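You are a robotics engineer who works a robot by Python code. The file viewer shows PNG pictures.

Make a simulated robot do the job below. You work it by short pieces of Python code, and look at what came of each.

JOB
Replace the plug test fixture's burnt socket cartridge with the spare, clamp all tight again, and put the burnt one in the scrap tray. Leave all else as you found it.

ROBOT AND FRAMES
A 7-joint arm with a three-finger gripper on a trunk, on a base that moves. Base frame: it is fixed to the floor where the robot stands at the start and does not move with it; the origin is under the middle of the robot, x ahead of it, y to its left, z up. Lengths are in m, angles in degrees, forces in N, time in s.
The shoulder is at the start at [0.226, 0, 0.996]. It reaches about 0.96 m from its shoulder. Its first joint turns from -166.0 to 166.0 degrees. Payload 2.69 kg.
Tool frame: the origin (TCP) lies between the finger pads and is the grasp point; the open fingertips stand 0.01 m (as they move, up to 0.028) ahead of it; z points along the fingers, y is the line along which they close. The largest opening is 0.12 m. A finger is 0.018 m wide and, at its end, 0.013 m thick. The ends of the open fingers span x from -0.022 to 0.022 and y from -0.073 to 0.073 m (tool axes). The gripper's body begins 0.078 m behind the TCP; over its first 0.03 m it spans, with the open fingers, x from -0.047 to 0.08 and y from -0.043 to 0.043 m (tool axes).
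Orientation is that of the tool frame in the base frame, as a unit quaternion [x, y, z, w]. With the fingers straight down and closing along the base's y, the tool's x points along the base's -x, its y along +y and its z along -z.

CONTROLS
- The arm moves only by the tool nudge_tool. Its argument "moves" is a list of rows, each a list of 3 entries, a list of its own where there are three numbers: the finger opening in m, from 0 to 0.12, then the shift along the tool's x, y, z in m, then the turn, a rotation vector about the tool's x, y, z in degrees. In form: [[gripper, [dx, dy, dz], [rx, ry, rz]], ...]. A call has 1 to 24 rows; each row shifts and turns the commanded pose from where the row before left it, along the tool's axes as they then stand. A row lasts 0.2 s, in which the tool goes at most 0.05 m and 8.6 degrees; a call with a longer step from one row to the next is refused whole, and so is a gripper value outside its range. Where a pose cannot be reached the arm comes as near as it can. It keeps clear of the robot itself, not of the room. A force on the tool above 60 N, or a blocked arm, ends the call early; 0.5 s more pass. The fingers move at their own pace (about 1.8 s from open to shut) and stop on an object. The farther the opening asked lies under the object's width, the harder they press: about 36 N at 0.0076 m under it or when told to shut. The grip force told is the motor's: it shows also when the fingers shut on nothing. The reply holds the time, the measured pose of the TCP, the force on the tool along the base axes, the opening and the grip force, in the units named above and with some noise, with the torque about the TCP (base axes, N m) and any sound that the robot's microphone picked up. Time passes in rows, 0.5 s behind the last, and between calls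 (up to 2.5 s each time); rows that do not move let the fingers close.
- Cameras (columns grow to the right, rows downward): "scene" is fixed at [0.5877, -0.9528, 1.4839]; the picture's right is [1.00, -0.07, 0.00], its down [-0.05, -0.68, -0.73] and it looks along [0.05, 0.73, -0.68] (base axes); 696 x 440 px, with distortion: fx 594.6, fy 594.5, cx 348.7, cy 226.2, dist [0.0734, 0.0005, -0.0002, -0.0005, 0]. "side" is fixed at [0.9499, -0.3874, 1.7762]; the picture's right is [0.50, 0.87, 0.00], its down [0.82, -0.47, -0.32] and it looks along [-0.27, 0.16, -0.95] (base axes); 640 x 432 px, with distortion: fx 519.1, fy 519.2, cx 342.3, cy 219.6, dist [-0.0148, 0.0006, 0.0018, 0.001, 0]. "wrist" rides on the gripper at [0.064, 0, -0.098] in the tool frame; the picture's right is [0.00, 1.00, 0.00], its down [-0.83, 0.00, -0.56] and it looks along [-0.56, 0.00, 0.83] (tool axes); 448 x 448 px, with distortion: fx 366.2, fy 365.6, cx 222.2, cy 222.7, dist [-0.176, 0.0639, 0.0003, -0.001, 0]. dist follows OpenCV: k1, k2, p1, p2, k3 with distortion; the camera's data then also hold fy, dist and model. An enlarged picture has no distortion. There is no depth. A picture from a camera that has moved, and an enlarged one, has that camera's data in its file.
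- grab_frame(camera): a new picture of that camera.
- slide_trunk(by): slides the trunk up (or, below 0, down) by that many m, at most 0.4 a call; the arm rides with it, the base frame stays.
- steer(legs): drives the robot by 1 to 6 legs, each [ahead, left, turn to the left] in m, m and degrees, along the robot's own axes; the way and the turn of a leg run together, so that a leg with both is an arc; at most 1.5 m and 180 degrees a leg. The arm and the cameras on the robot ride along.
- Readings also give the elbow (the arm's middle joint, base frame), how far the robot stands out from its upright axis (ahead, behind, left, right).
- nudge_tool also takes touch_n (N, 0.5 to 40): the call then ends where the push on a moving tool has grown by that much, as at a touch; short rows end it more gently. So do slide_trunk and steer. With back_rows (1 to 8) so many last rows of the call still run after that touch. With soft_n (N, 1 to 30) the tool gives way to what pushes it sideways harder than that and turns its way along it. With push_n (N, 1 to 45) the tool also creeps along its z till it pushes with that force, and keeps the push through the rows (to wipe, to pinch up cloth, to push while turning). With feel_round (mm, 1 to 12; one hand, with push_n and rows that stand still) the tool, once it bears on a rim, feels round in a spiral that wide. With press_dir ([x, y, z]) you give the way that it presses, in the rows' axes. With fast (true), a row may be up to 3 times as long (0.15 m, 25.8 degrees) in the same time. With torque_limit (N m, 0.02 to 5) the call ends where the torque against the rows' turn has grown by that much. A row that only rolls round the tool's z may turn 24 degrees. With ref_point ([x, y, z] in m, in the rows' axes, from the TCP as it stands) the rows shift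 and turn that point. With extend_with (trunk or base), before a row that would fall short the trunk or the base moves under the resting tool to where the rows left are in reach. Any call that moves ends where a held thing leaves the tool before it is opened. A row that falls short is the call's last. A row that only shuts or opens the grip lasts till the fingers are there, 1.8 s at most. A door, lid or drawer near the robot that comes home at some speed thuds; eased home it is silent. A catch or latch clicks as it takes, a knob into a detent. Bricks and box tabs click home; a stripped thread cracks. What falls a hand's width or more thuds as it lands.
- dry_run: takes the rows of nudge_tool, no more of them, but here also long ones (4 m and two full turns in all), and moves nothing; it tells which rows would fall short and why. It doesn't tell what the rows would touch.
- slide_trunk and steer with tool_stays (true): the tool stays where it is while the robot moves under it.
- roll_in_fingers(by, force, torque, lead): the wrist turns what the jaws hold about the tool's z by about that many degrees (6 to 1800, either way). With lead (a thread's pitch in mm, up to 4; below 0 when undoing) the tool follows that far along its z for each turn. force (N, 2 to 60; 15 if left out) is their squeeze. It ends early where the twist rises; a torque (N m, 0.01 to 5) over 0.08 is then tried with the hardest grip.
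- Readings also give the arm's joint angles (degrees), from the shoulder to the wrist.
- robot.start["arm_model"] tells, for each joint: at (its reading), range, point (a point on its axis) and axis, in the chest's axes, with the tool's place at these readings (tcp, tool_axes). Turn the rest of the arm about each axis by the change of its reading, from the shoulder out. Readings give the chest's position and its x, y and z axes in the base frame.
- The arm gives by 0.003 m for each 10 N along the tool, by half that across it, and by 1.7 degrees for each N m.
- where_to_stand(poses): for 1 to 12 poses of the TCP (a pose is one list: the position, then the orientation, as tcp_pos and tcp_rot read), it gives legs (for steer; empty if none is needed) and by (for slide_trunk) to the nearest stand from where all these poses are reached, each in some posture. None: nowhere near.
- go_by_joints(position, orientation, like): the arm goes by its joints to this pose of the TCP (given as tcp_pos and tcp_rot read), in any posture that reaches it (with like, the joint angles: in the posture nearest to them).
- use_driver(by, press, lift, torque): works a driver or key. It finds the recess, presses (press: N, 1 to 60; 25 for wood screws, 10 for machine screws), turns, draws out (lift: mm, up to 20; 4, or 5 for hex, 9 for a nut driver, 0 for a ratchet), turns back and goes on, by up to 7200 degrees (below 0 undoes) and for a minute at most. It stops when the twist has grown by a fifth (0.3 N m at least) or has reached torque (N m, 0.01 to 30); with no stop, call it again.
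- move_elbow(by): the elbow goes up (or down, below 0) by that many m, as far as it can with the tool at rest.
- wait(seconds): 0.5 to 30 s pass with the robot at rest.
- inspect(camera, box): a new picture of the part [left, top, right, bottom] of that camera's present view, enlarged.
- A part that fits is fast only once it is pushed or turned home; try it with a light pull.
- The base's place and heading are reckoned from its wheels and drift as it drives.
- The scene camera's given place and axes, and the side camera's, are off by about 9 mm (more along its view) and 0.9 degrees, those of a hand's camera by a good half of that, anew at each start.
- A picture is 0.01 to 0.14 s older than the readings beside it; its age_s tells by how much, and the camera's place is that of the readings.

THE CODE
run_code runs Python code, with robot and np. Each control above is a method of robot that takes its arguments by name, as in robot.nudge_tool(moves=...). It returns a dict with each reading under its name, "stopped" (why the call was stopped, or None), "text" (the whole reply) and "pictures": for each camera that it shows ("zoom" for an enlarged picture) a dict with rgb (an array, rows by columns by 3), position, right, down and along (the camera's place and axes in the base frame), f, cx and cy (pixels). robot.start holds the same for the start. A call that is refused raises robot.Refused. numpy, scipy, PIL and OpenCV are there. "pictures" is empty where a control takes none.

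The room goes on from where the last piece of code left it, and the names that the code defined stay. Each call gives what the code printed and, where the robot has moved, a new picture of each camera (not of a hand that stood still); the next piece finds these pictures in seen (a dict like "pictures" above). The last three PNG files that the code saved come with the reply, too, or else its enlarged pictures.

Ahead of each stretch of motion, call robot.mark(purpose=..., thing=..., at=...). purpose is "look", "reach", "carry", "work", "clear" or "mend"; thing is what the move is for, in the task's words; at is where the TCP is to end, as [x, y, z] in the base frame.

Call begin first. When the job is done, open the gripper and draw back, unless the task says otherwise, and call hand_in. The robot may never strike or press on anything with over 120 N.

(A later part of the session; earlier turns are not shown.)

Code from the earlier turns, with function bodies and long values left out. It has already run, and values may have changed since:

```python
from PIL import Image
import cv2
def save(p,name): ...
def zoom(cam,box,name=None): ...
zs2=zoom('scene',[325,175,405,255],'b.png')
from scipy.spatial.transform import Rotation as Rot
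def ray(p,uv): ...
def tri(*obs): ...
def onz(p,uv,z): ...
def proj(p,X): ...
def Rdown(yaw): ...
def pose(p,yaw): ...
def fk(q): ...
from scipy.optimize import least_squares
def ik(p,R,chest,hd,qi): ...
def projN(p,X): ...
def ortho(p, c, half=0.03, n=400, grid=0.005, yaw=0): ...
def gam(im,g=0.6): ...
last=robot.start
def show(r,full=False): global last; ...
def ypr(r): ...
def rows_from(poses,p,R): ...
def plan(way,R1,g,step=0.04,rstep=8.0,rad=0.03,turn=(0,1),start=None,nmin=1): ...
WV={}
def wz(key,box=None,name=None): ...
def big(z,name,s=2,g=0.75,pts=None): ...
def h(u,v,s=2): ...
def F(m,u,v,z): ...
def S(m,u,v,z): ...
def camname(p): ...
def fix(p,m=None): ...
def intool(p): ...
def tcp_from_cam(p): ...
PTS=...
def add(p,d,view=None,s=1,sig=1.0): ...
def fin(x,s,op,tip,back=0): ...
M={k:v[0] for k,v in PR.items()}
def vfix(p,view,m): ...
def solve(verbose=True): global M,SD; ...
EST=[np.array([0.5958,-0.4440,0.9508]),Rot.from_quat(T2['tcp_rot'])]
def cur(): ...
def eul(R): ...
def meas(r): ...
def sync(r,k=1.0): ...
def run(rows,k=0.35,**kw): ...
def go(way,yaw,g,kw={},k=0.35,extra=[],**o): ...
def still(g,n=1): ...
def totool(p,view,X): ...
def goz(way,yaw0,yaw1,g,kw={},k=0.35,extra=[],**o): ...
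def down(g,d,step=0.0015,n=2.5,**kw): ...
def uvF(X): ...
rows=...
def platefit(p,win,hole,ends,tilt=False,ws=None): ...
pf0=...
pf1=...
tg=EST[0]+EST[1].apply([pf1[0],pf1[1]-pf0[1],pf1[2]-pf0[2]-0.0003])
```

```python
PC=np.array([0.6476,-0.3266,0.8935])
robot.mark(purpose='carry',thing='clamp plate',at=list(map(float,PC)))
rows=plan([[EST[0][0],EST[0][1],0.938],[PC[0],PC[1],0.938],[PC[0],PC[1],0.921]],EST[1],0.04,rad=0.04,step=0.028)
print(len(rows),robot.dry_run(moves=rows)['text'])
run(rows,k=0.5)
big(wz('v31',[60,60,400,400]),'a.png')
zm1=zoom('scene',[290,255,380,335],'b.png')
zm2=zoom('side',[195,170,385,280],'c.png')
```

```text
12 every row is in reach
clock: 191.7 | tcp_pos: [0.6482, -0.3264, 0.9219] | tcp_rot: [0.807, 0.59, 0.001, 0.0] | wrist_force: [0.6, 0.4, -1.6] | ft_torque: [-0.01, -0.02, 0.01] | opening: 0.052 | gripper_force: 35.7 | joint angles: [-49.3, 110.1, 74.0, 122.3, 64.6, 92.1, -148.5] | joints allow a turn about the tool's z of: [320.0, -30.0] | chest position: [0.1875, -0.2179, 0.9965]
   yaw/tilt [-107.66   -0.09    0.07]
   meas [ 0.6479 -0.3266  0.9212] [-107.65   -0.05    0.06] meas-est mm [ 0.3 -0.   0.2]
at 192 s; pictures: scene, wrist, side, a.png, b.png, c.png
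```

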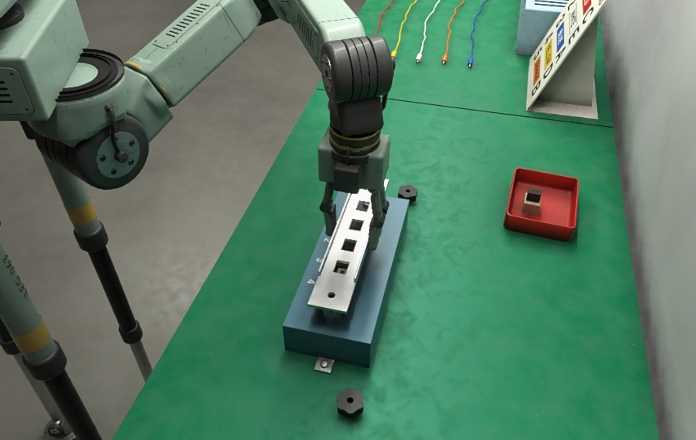

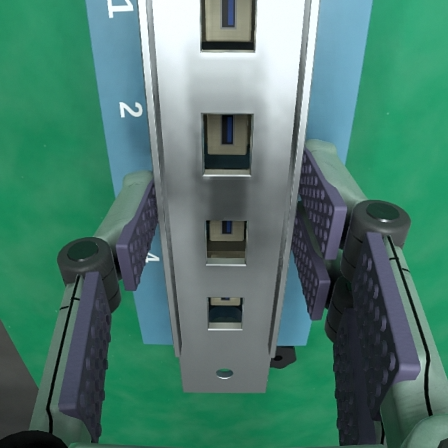

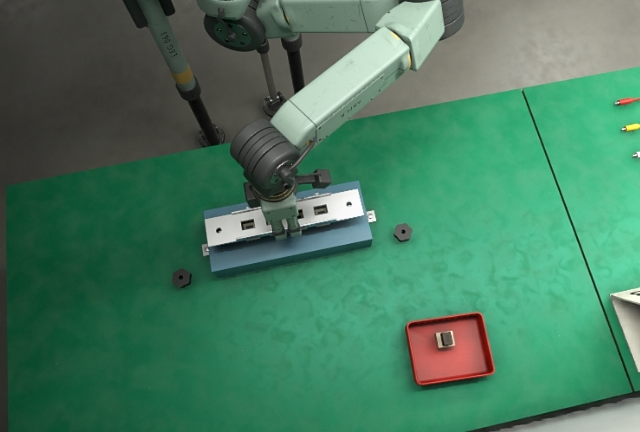

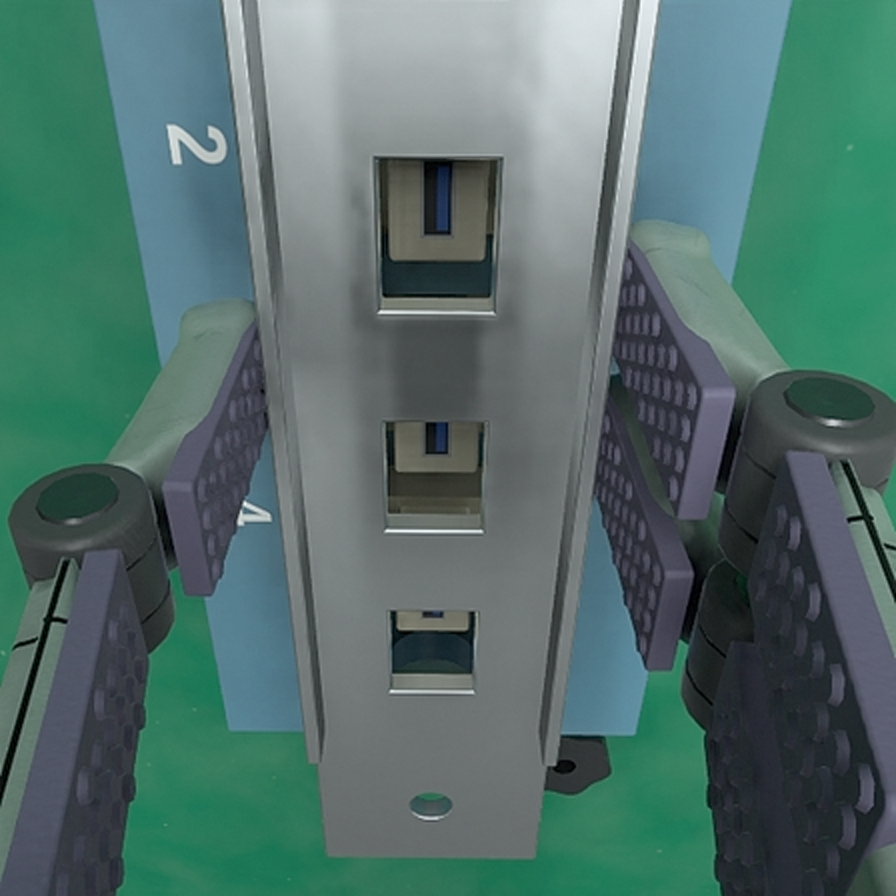

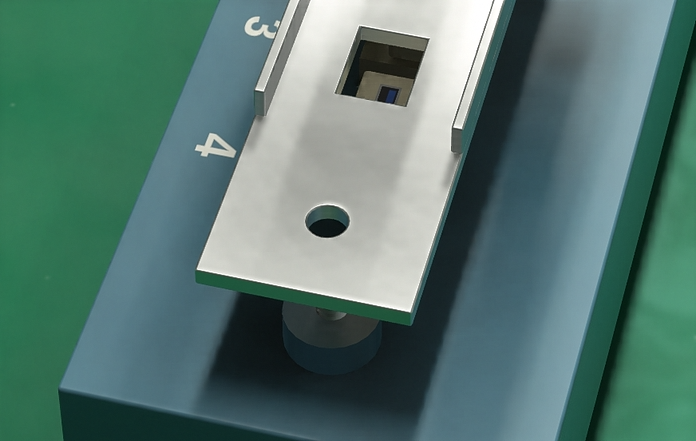

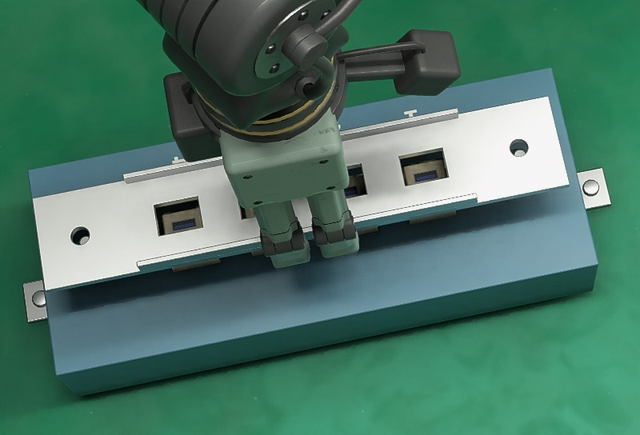

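```python
zm3=zoom('side',[195,200,295,268],'a.png');zm4=zoom('side',[280,178,380,246],'b.png')
x,e=tri((fix(zm1),(327.5,221)),(fix(zm2),(80,235.5)));print(uvF(x),e)
print(uvF(onz(fix(zm2),(519.5,148),x[2])))
for a,b in [((195,269),(32,198)),((412,311),(47,290))]:
    y,e=tri((fix(zm1),a),(fix(zm2),b));print(uvF(y),e)
for b in [(548,96),(569,184)]: print(uvF(onz(fix(zm2),b,x[2])))
print(projN(fix(zm3),F(M,0,-M['kv'],x[2])),projN(fix(zm4),F(M,0,M['kv'],x[2])))
```

```text
[-0.0004 -0.1187  0.8984] [0.0001, 0.0001]
[-0.0003  0.1176  0.8984]
[-0.0262 -0.1407  0.8987] [0.0001, 0.0001]
[ 0.0253 -0.1396  0.8978] [0.0001, 0.0001]
[-0.0263  0.139   0.8984]
[0.025  0.139  0.8984]
[153.661 194.69 ] [444.5506 168.8629]
at 192 s; pictures: a.png, b.png
```

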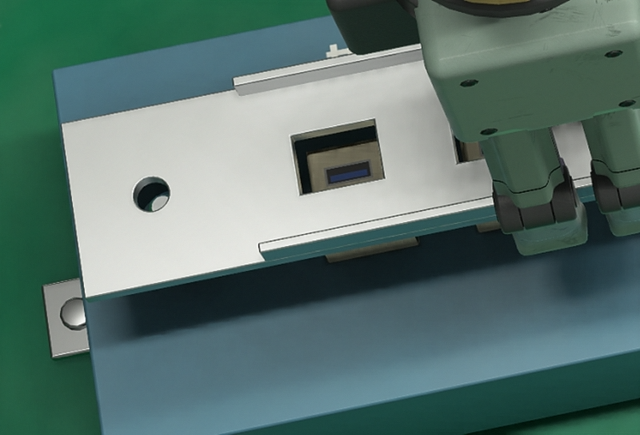

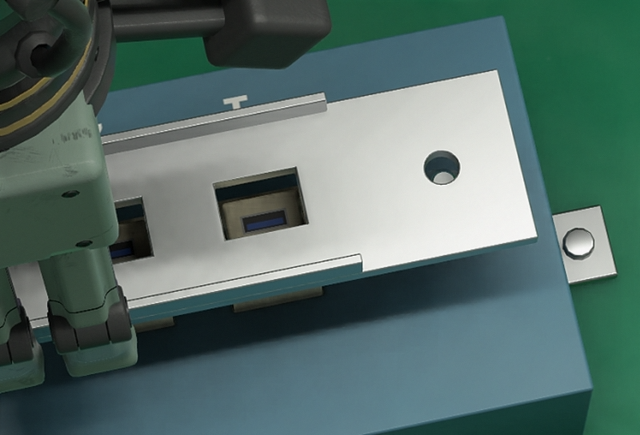

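```python
rows=[[0.04,[0.0006,0,0.002],[0,0,0]]]+[[0.04,[0,0,0.003],[0,0,0]] for _ in range(7)]+[[0.04,[0,0,0.0015],[0,0,0]] for _ in range(8)]
run(rows,touch_n=6)
big(wz('v32',[60,60,400,400]),'a.png')
zm5=zoom('scene',[290,255,380,335],'b.png')
zm6=zoom('side',[280,178,380,246],'c.png')
```

```text
clock: 195.0 | tcp_pos: [0.6495, -0.3254, 0.894] | tcp_rot: [0.808, 0.589, 0.001, 0.0] | wrist_force: [0.4, -0.8, -0.4] | ft_torque: [0.03, -0.02, 0.0] | opening: 0.052 | gripper_force: 35.5 | joint angles: [-49.3, 108.7, 77.4, 124.2, 67.7, 89.5, -149.0] | joints allow a turn about the tool's z of: [320.0, -30.0] | chest position: [0.1874, -0.2179, 0.9964] | stopped in row 14: the force on the tool changed by as much as was asked; the commanded pose now lies on the row's line, as far along as the tool got
   yaw/tilt [-107.82   -0.09    0.07]
   meas [ 0.6485 -0.3251  0.894 ] [-107.75   -0.05    0.04] meas-est mm [0.5 0.9 7.9]
at 195 s; pictures: scene, wrist, side, a.png, b.png, c.png
```

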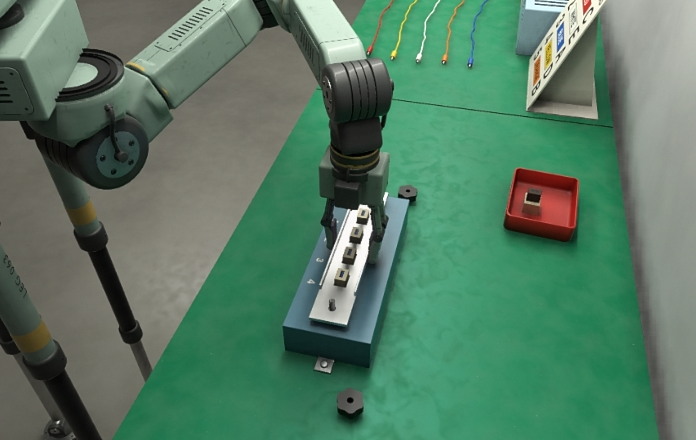

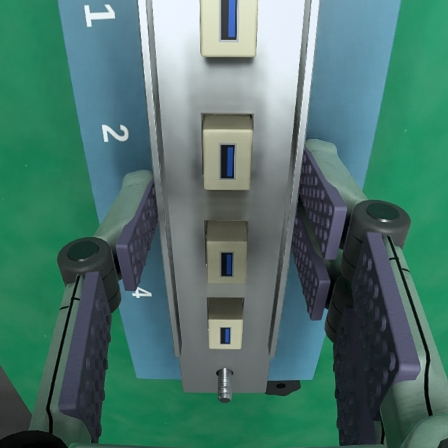

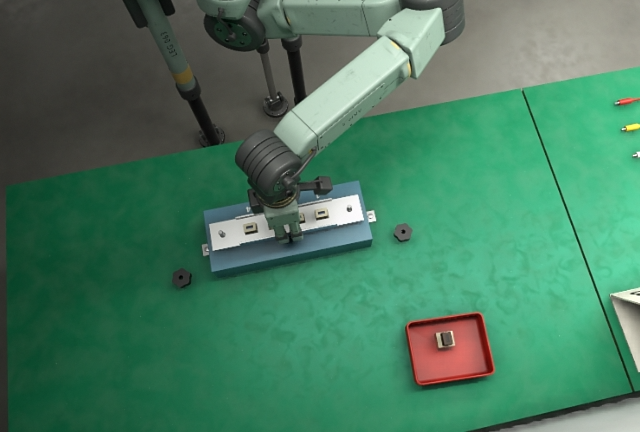

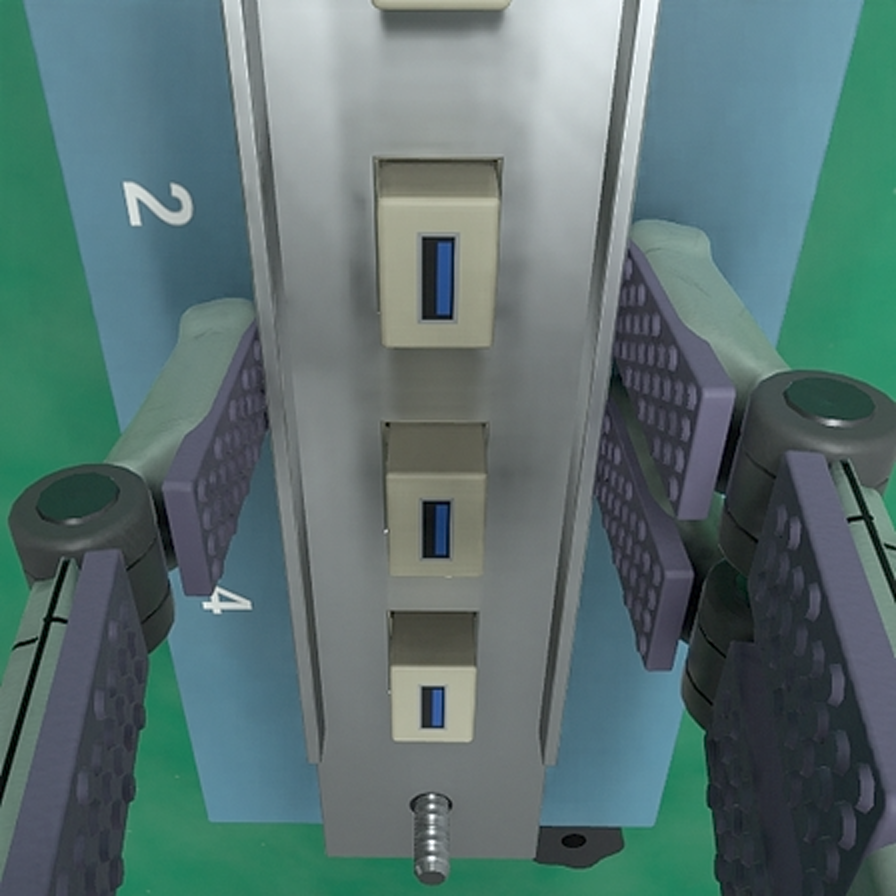

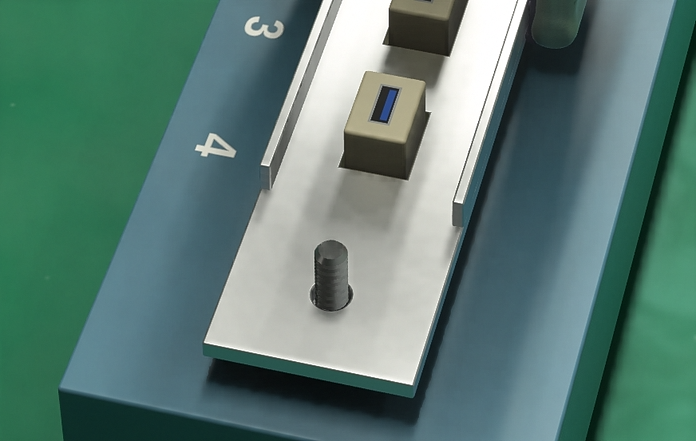

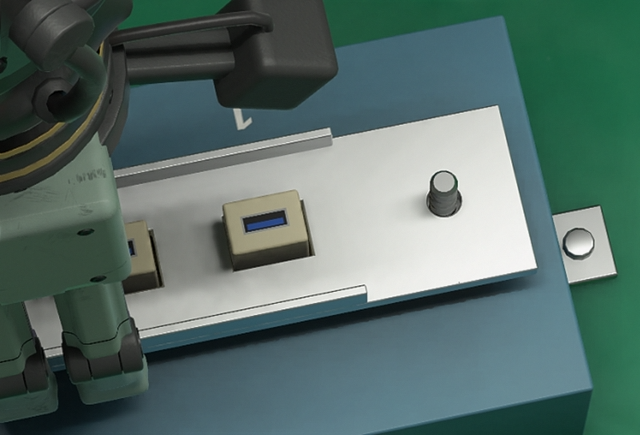

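```python
robot.mark(purpose='clear',thing='clamp plate',at=[0.648,-0.326,0.93])
run(still(0.064,1),k=0.5)
kb=np.array([0.7596,-0.1373,0.8403])
robot.mark(purpose='reach',thing='clamp knob by socket 1',at=list(map(float,kb)))
rows=plan([[EST[0][0],EST[0][1],0.945],[kb[0],kb[1],0.935],kb+[0,0,0.006]],Rdown(252.15),0.050,rad=0.03,step=0.035)
for r_ in rows[:2]: r_[0]=0.064
print(len(rows),robot.dry_run(moves=rows)['text'])
run(rows,k=0.5)
big(wz('v33',[105,70,345,310]),'a.png')
```

```text
clock: 195.5 | tcp_pos: [0.6495, -0.3254, 0.894] | tcp_rot: [0.807, 0.59, 0.001, 0.0] | wrist_force: [-0.7, 0.4, 0.4] | mean force: [0.12, 0.41, 0.21] | ft_torque: [0.01, -0.02, 0.01] | opening: 0.0636 | gripper_force: 0.0 | joint angles: [-49.3, 108.7, 77.4, 124.2, 67.7, 89.5, -149.0] | joints allow a turn about the tool's z of: [320.0, -30.0] | chest position: [0.1874, -0.2179, 0.9965]
   yaw/tilt [-107.66   -0.09    0.07]
   meas [ 0.6485 -0.3251  0.8939] [-107.67   -0.05    0.04] meas-est mm [ 0.  0. -0.]
12 every row is in reach
clock: 198.4 | tcp_pos: [0.7601, -0.1379, 0.8451] | tcp_rot: [0.808, 0.589, 0.0, 0.001] | wrist_force: [-0.4, 0.6, 0.1] | ft_torque: [0.01, -0.02, -0.01] | opening: 0.0495 | gripper_force: 0.1 | joint angles: [-63.7, 98.2, 83.9, 106.8, 80.2, 93.3, -115.9] | joints allow a turn about the tool's z of: [280.0, -60.0] | chest position: [0.1885, -0.2176, 0.9975]
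   yaw/tilt [-107.82   -0.07   -0.09]
   meas [ 0.7599 -0.1381  0.8451] [-107.8    -0.02   -0.17] meas-est mm [ 0.3 -0.8 -1.2]
at 198 s; pictures: scene, wrist, side, a.png
```

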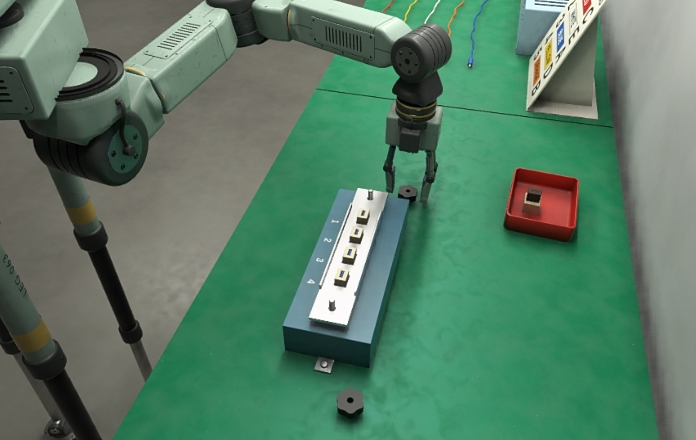

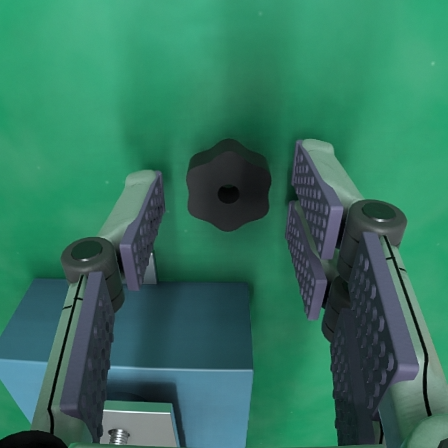

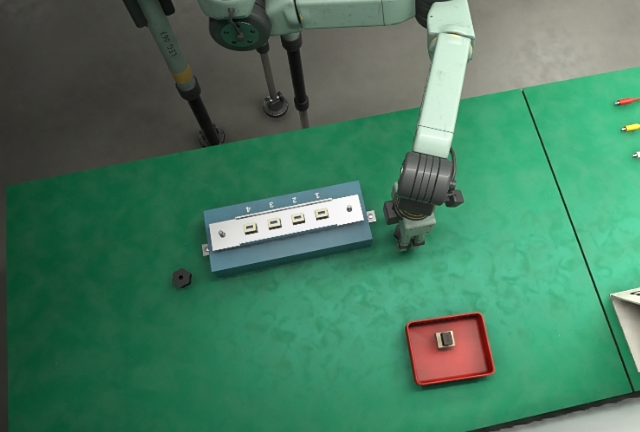

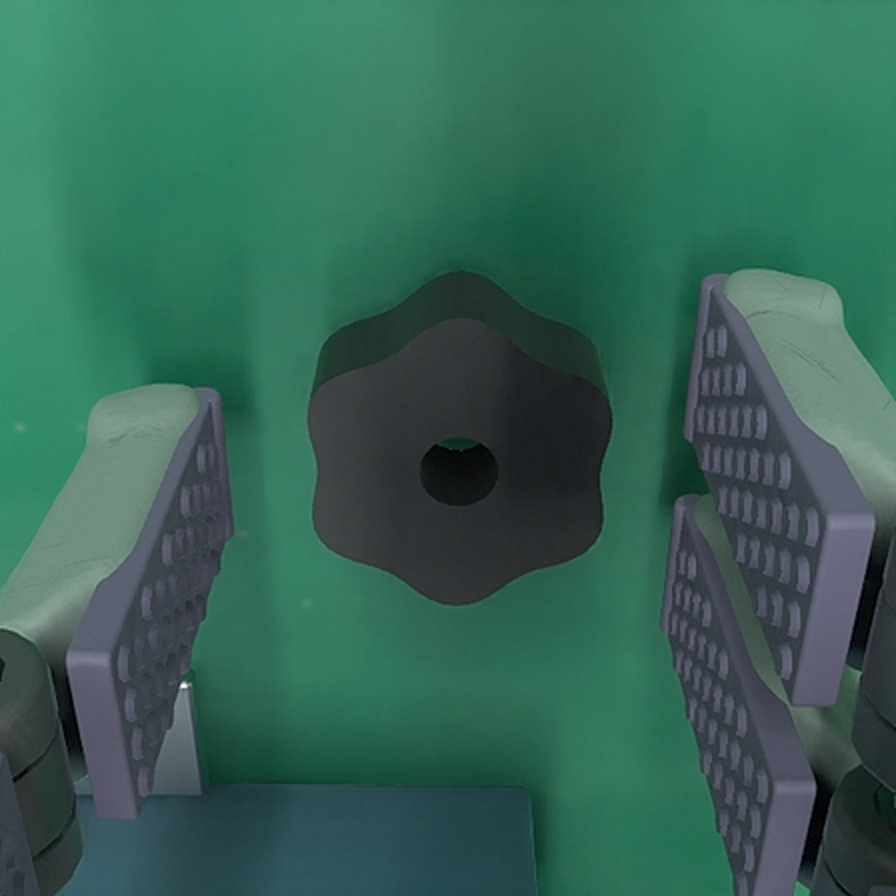

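```python
def toolz(p,uv,z): return onz(fix(intool(p)),h(*uv),z)
print('ref',toolz(WV['v4'],(457.5,502),0.0192),toolz(WV['v13'],(457,493.5),0.0197))
c=toolz(WV['v33'],(459,471.5),0.0243);print(c)
tg=EST[0]+EST[1].apply([c[0],c[1]-0.0003,c[2]-0.0195]);print(tg)
go([tg],EST[1],0.042,step=0.012,extra=still(0.0,1))
big(wz('v34',[105,70,345,310]),'c.png')
kB=np.array([0.6840,-0.2146,0.9095])
robot.mark(purpose='carry',thing='clamp knob by socket 1',at=[0.684,-0.2146,0.9145])
rows=plan([[EST[0][0],EST[0][1],0.948],[kB[0],kB[1],0.948],[kB[0],kB[1],0.933]],Rdown(252.15),0.0,rad=0.035,step=0.028)
print(len(rows),robot.dry_run(moves=rows)['text'])
run(rows,k=0.5)
big(wz('v35',[60,0,400,340]),'a.png')
zn1=zoom('scene',[335,160,410,220],'b.png')
```

```text
ref [-0.0001  0.0004  0.0192] [0.0006 0.0004 0.0197]
[0.0007 0.0006 0.0243]
[ 0.7603 -0.1371  0.8409]
3 rows
clock: 199.8 | tcp_pos: [0.7611, -0.1361, 0.838] | tcp_rot: [0.808, 0.589, -0.001, 0.001] | wrist_force: [-0.3, 0.1, 0.6] | ft_torque: [0.0, 0.0, -0.01] | opening: 0.0338 | gripper_force: 29.5 | joint angles: [-63.6, 97.9, 84.4, 106.7, 80.7, 92.9, -115.8] | joints allow a turn about the tool's z of: [280.0, -60.0] | chest position: [0.1885, -0.2176, 0.9975]
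   yaw/tilt [-107.82    0.03   -0.16]
   meas [ 0.7603 -0.1365  0.8392] [-107.84    0.11   -0.14] meas-est mm [ 0.   0.6 -1.7]
10 every row is in reach
clock: 202.3 | tcp_pos: [0.6843, -0.2163, 0.9348] | tcp_rot: [0.808, 0.589, -0.002, 0.001] | wrist_force: [-0.6, -0.1, -0.2] | ft_torque: [0.01, 0.01, 0.0] | opening: 0.0338 | gripper_force: 35.9 | joint angles: [-63.1, 107.0, 72.4, 117.6, 66.5, 96.8, -130.7] | joints allow a turn about the tool's z of: [300.0, -50.0] | chest position: [0.1877, -0.2182, 0.9967]
   yaw/tilt [-107.82    0.12   -0.23]
   meas [ 0.6842 -0.2154  0.9342] [-107.82    0.08   -0.19] meas-est mm [ 0.2 -0.8  1.2]
at 202 s; pictures: scene, wrist, side, c.png, a.png, b.png
```

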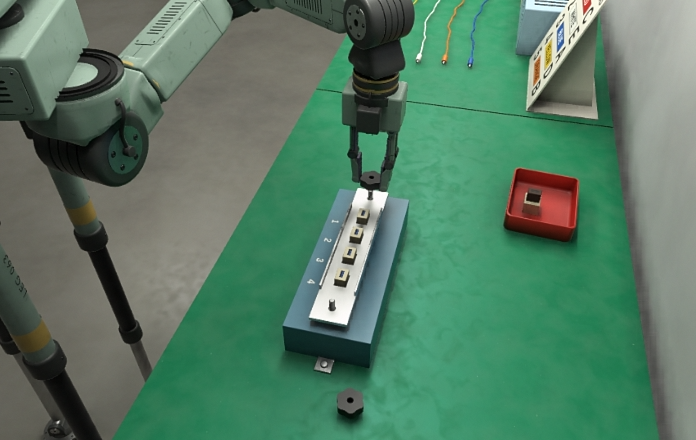

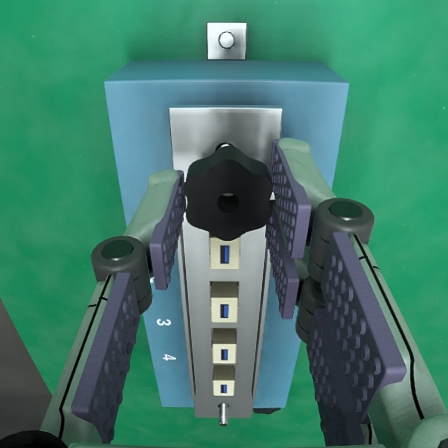

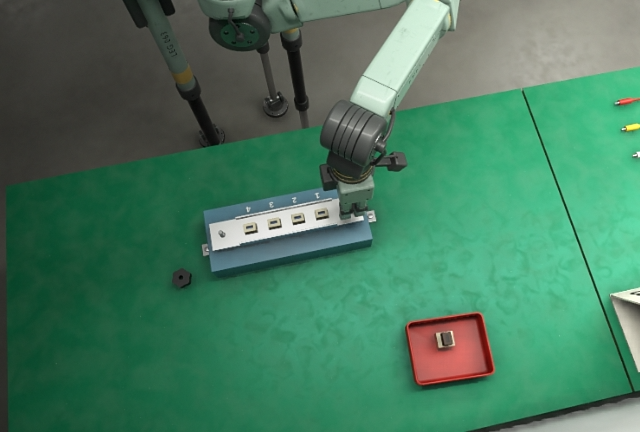

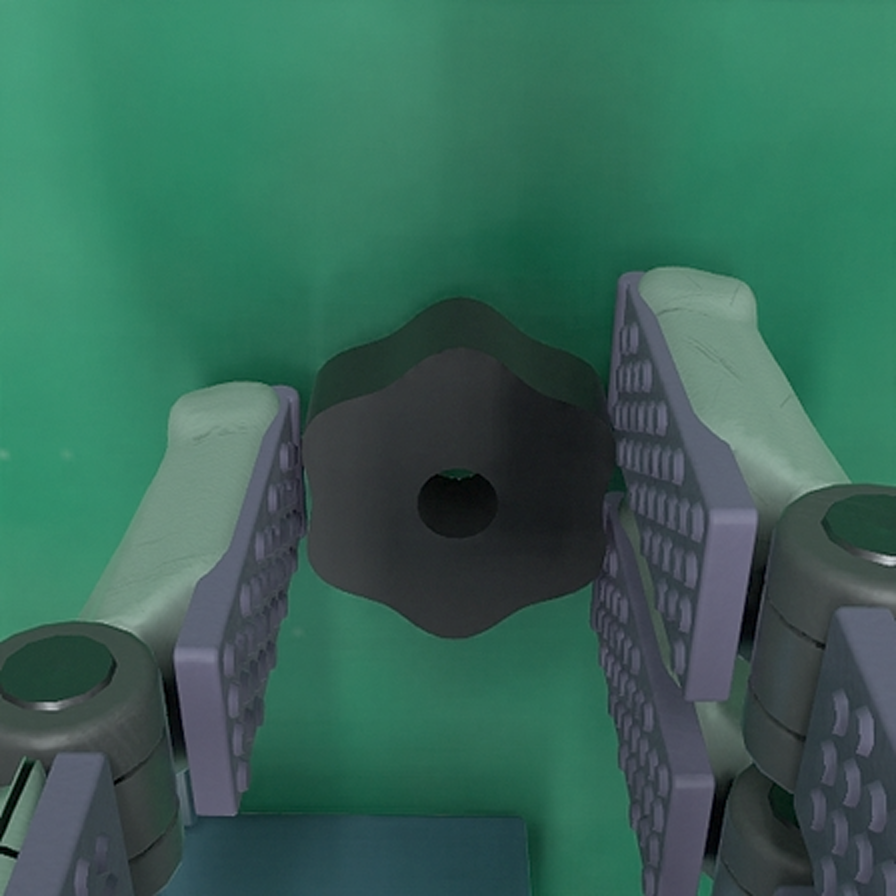

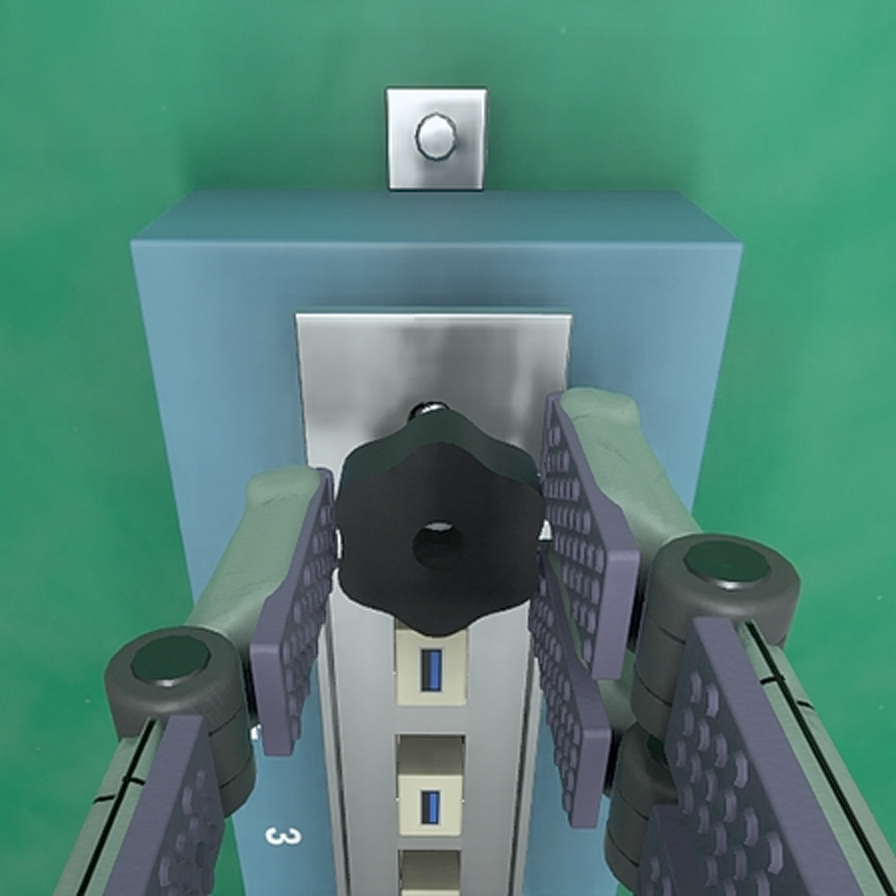

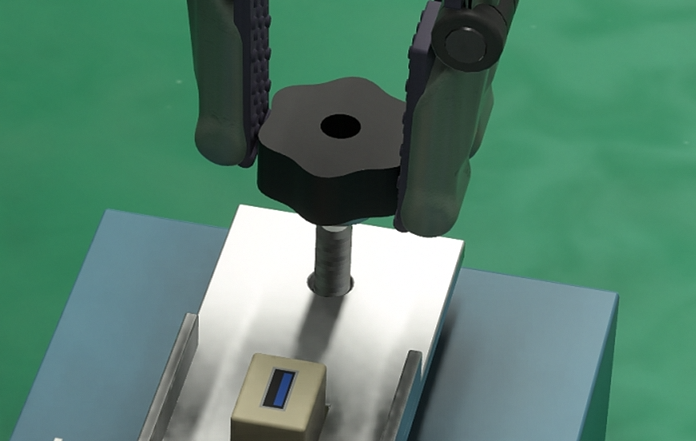

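```python
add(WV['v35'],dict(s1=(431.5,670.5),s2=(430.5,807.5),bBn=(131,241),bBf=(743,243),tBn=(195,190),tBf=(678,191)),'w35',2,0.5)
solve(False)
st_=totool(WV['v35'],'w35',PTS['dB'](M));kn=toolz(WV['v34'],(457.5,503.5),0.0188);print(st_,kn)
print(uvF(onz(fix(zn1),(341,126),M['zs']+st_[2]-0.0188)))
```

```text
rms 0.4967698733314561
  big side tAf None [-2.2791  0.1045]
[ 0.0009 -0.0005  0.047 ] [-0.0001  0.0004  0.0188]
[0.0009 0.1164 0.9155]
at 202 s; pictures: none, as the robot has not moved
```

```python
rows=[[0.0,[0.0011,-0.0009,0.003],[0,0,0]]]+[[0.0,[0,0,0.002],[0,0,0]] for _ in range(12)]
run(rows,touch_n=4)
big(wz('v36',[60,0,400,340]),'a.png')
zn2=zoom('scene',[335,160,410,220],'b.png')
```

```text
clock: 204.8 | tcp_pos: [0.6848, -0.2137, 0.9141] | tcp_rot: [0.809, 0.588, -0.002, 0.002] | wrist_force: [0.8, -2.9, 0.8] | ft_torque: [-0.09, 0.02, -0.02] | opening: 0.0338 | gripper_force: 35.4 | joint angles: [-63.3, 105.1, 74.0, 119.1, 68.8, 95.8, -131.1] | joints allow a turn about the tool's z of: [300.0, -50.0] | chest position: [0.1876, -0.2182, 0.9962] | stopped in row 10: the force on the tool changed by as much as was asked; the commanded pose now lies on the row's line, as far along as the tool got
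   yaw/tilt [-107.98    0.05   -0.32]
   meas [ 0.684  -0.2136  0.9147] [-107.92    0.06   -0.27] meas-est mm [0.4 0.2 8.1]
at 205 s; pictures: scene, wrist, side, a.png, b.png
```

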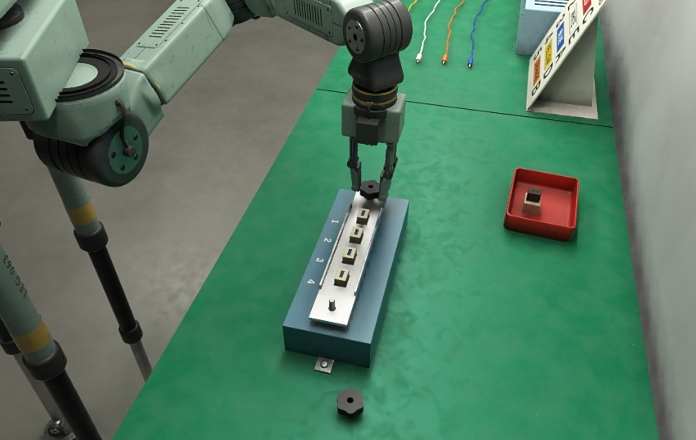

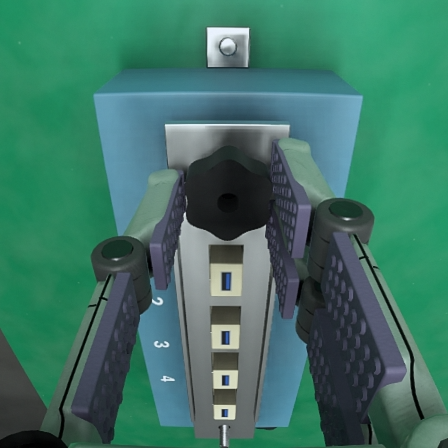

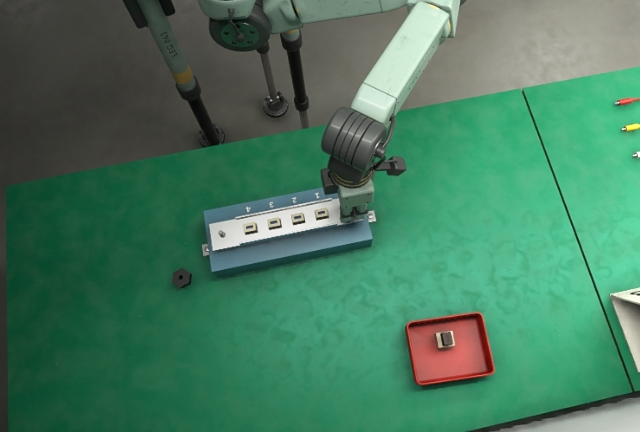

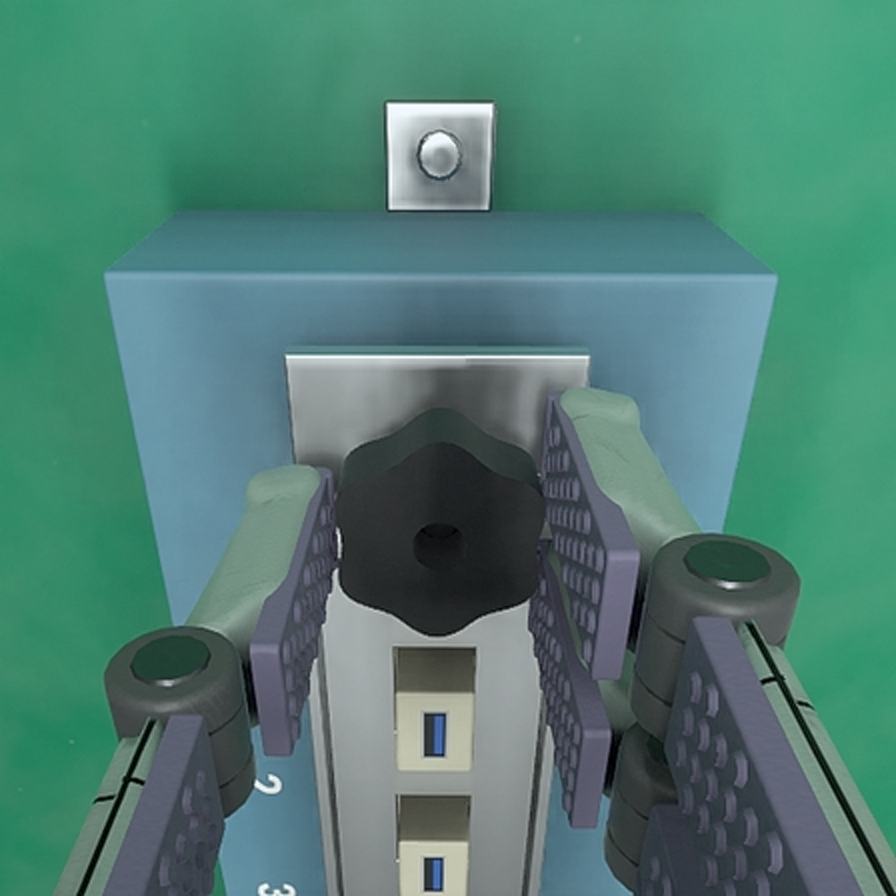

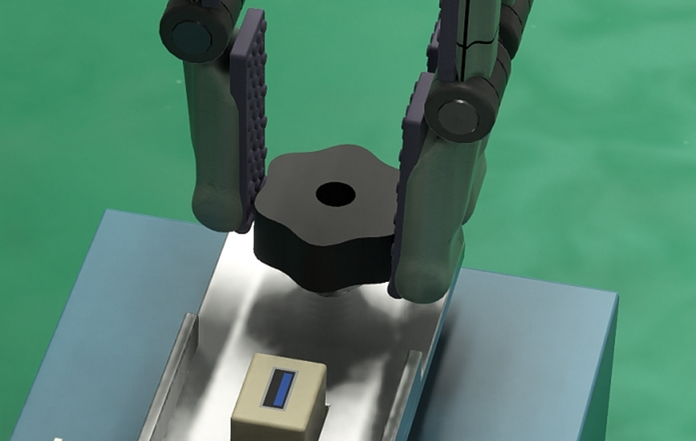

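```python
robot.mark(purpose='work',thing='clamp knob by socket 1',at=[0.684,-0.2142,0.9095])
r=robot.roll_in_fingers(by=1800,force=20,torque=1.0,lead=1.25)
show(r);sync(r,1.0)
big(wz('v37',[105,70,345,310]),'a.png')
zn3=zoom('scene',[325,175,405,255],'b.png')
```

```text
clock: 267.9 | tcp_pos: [0.6854, -0.2155, 0.9086] | tcp_rot: [-0.454, 0.891, 0.0, -0.005] | wrist_force: [-0.6, -0.3, 0.2] | mean force: [-0.15, -0.04, 0.19] | ft_torque: [0.0, -0.03, -0.02] | opening: 0.0506 | gripper_force: 0.1 | joint angles: [-61.3, 99.8, 72.1, 119.1, 72.0, 100.6, 65.0] | chest position: [0.1876, -0.2181, 0.9968] | fingers rolled: 1505.0 | strokes: 11 | stopped: it turns too hard, or the strokes slip, at about 0.76 N m
   yaw/tilt [54.    0.51 -0.26]
   meas [ 0.6845 -0.2156  0.9092] [54.03  0.47 -0.22] meas-est mm [ 0.5 -2.1 -5.5]
at 268 s; pictures: scene, wrist, side, a.png, b.png
```

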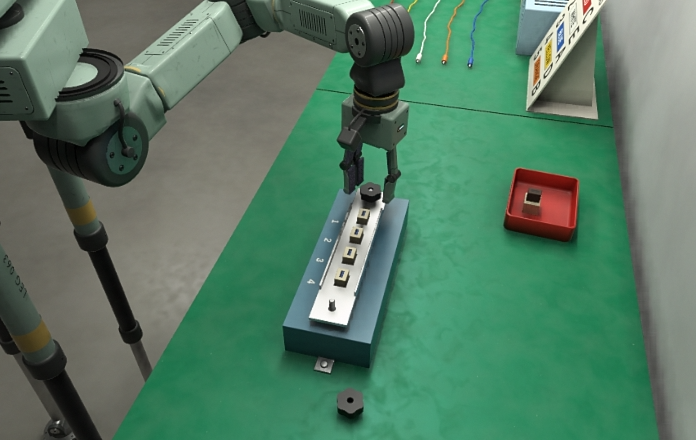

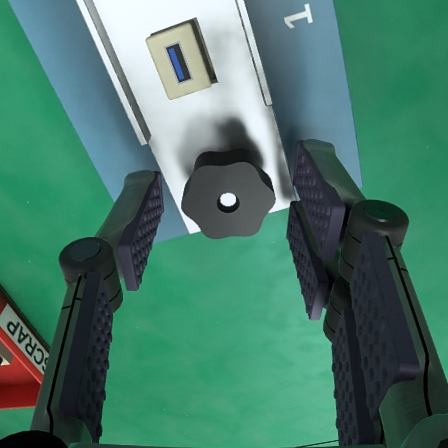

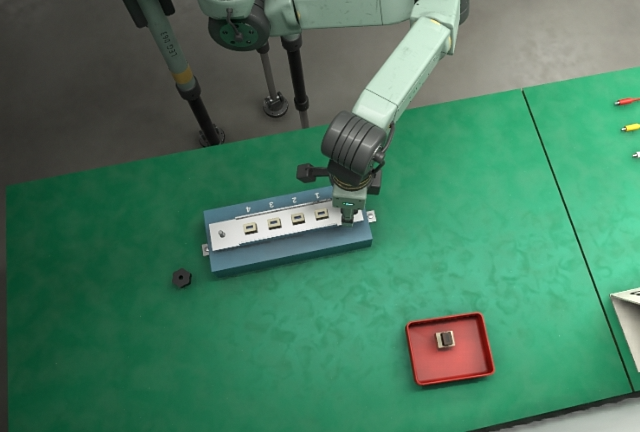

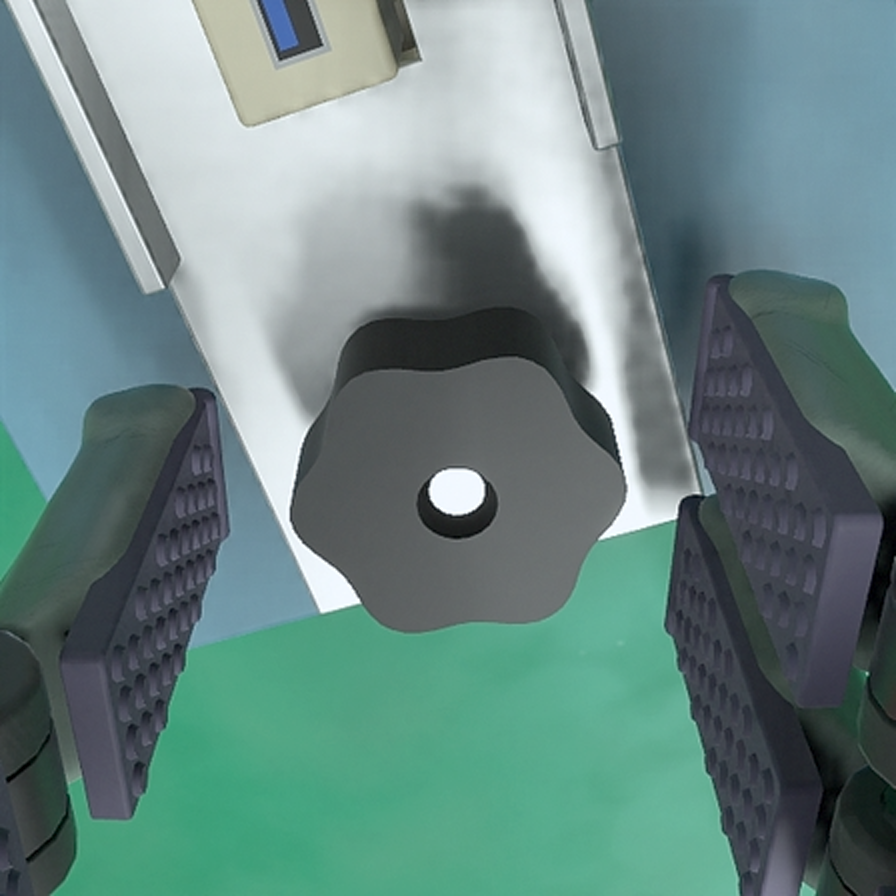

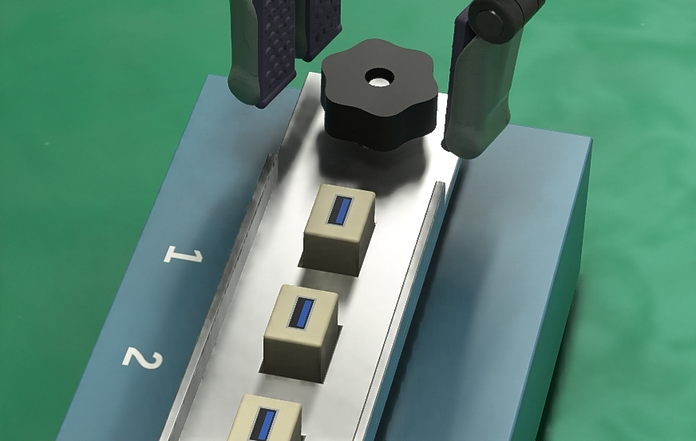

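```python
def crop(z,c,r=30,s=6):
    a=np.asarray(z['rgb'])[c[1]-r:c[1]+r,c[0]-r:c[0]+r];return cv2.resize(gam(a,0.6),None,fx=s,fy=s,interpolation=cv2.INTER_CUBIC)
def shift(za,zb,c,r):
    A=cv2.cvtColor(np.asarray(za['rgb']).astype(np.uint8),cv2.COLOR_RGB2GRAY).astype(np.float32);B=cv2.cvtColor(np.asarray(zb['rgb']).astype(np.uint8),cv2.COLOR_RGB2GRAY).astype(np.float32)
    a=np.log(A[c[1]-r:c[1]+r,c[0]-r:c[0]+r]+10);b=np.log(B[c[1]-r-5:c[1]+r+5,c[0]-r-5:c[0]+r+5]+10)
    W=np.array([[1,0,5],[0,1,5]],np.float32)
    cc,W=cv2.findTransformECC(a,b,W,cv2.MOTION_TRANSLATION,(3,200,1e-6),None,3);return (W[:,2]-5).round(2),round(cc,3)
print(zs2['cx'],zs2['cy'],zn3['cx'],zn3['cy'])
for n,c,r in [('knob',(379,77),18),('s1',(339,209),20),('s2',(302,313),20),('digit',(183,257),22),('plate',(441,185),10)]: print(n,shift(zs2,zn3,c,r))
Image.fromarray(np.vstack([np.hstack([crop(z,c) for z in (zs2,zn3)]) for c in [(379,77),(339,215)]])).save('a.png')
big(wz('v37b',[120,0,260,140]),'b.png')
```

```text
258.3 282.0 258.3 282.0
knob (array([-0.03,  0.05], dtype=float32), 0.997)
s1 (array([1.08, 1.18], dtype=float32), 0.999)
s2 (array([-0.89, -0.34], dtype=float32), 0.999)
digit (array([-0.23, -0.04], dtype=float32), 0.875)
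plate (array([-0.68,  0.97], dtype=float32), 0.761)
at 268 s; pictures: a.png, b.png
```

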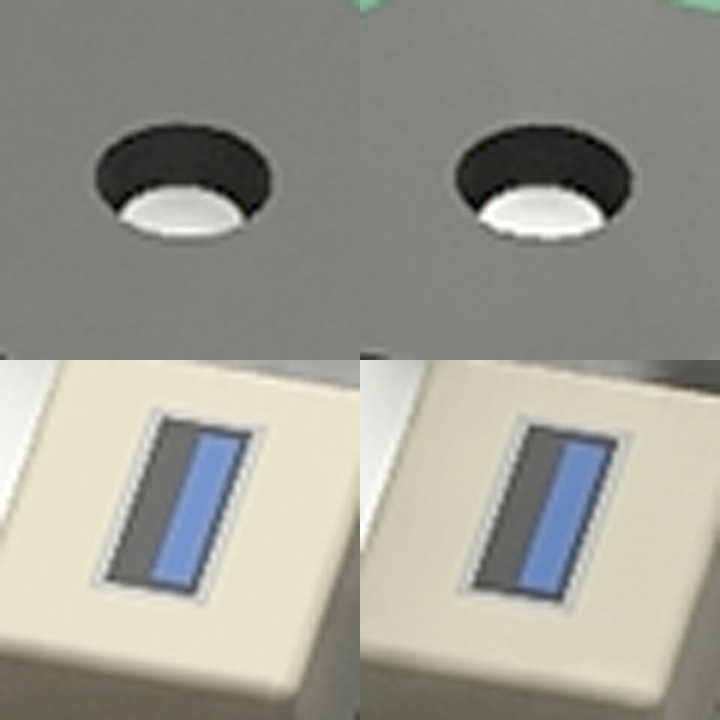

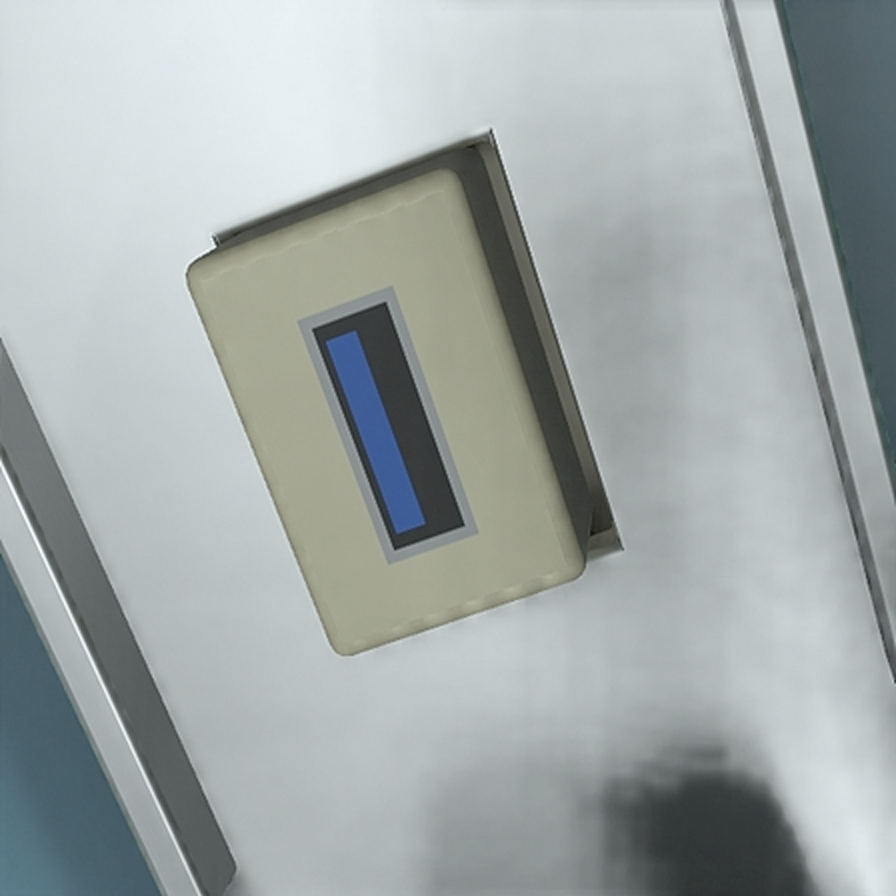

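```python
ka=np.array([0.6290,-0.5457,0.8403])
zq=zoom('side',[150,255,215,300]);print(onz(fix(zq),projN(fix(zq),ka-[0,0,0.019]),0.8213))
robot.mark(purpose='reach',thing='clamp knob by socket 4',at=list(map(float,ka)))
rows=plan([[EST[0][0],EST[0][1],0.952],[ka[0],ka[1],0.945],ka+[0,0,0.008]],Rdown(150.1),0.050,rad=0.035,step=0.04,turn=(0.05,0.85),rstep=8.5)
print(len(rows),robot.dry_run(moves=rows)['text'])
run(rows,k=0.5)
big(wz('v38',[105,70,345,310]),'a.png',g=0.55)
```

```text
[ 0.629  -0.5458  0.8213]
16 every row is in reach
clock: 271.5 | tcp_pos: [0.6296, -0.5466, 0.8466] | tcp_rot: [0.967, -0.257, 0.002, 0.0] | wrist_force: [-0.6, 0.6, 0.1] | ft_torque: [-0.03, 0.0, 0.02] | opening: 0.0506 | gripper_force: 0.1 | joint angles: [-11.1, 105.1, 88.2, 107.7, 75.2, 87.2, -66.7] | joints allow a turn about the tool's z of: [240.0, -110.0] | chest position: [0.1876, -0.2181, 0.9969]
   yaw/tilt [150.23  -0.22  -0.06]
   meas [ 0.6292 -0.5465  0.8464] [150.32  -0.16   0.02] meas-est mm [ 0.2 -0.8 -1.9]
at 272 s; pictures: scene, wrist, side, a.png
```

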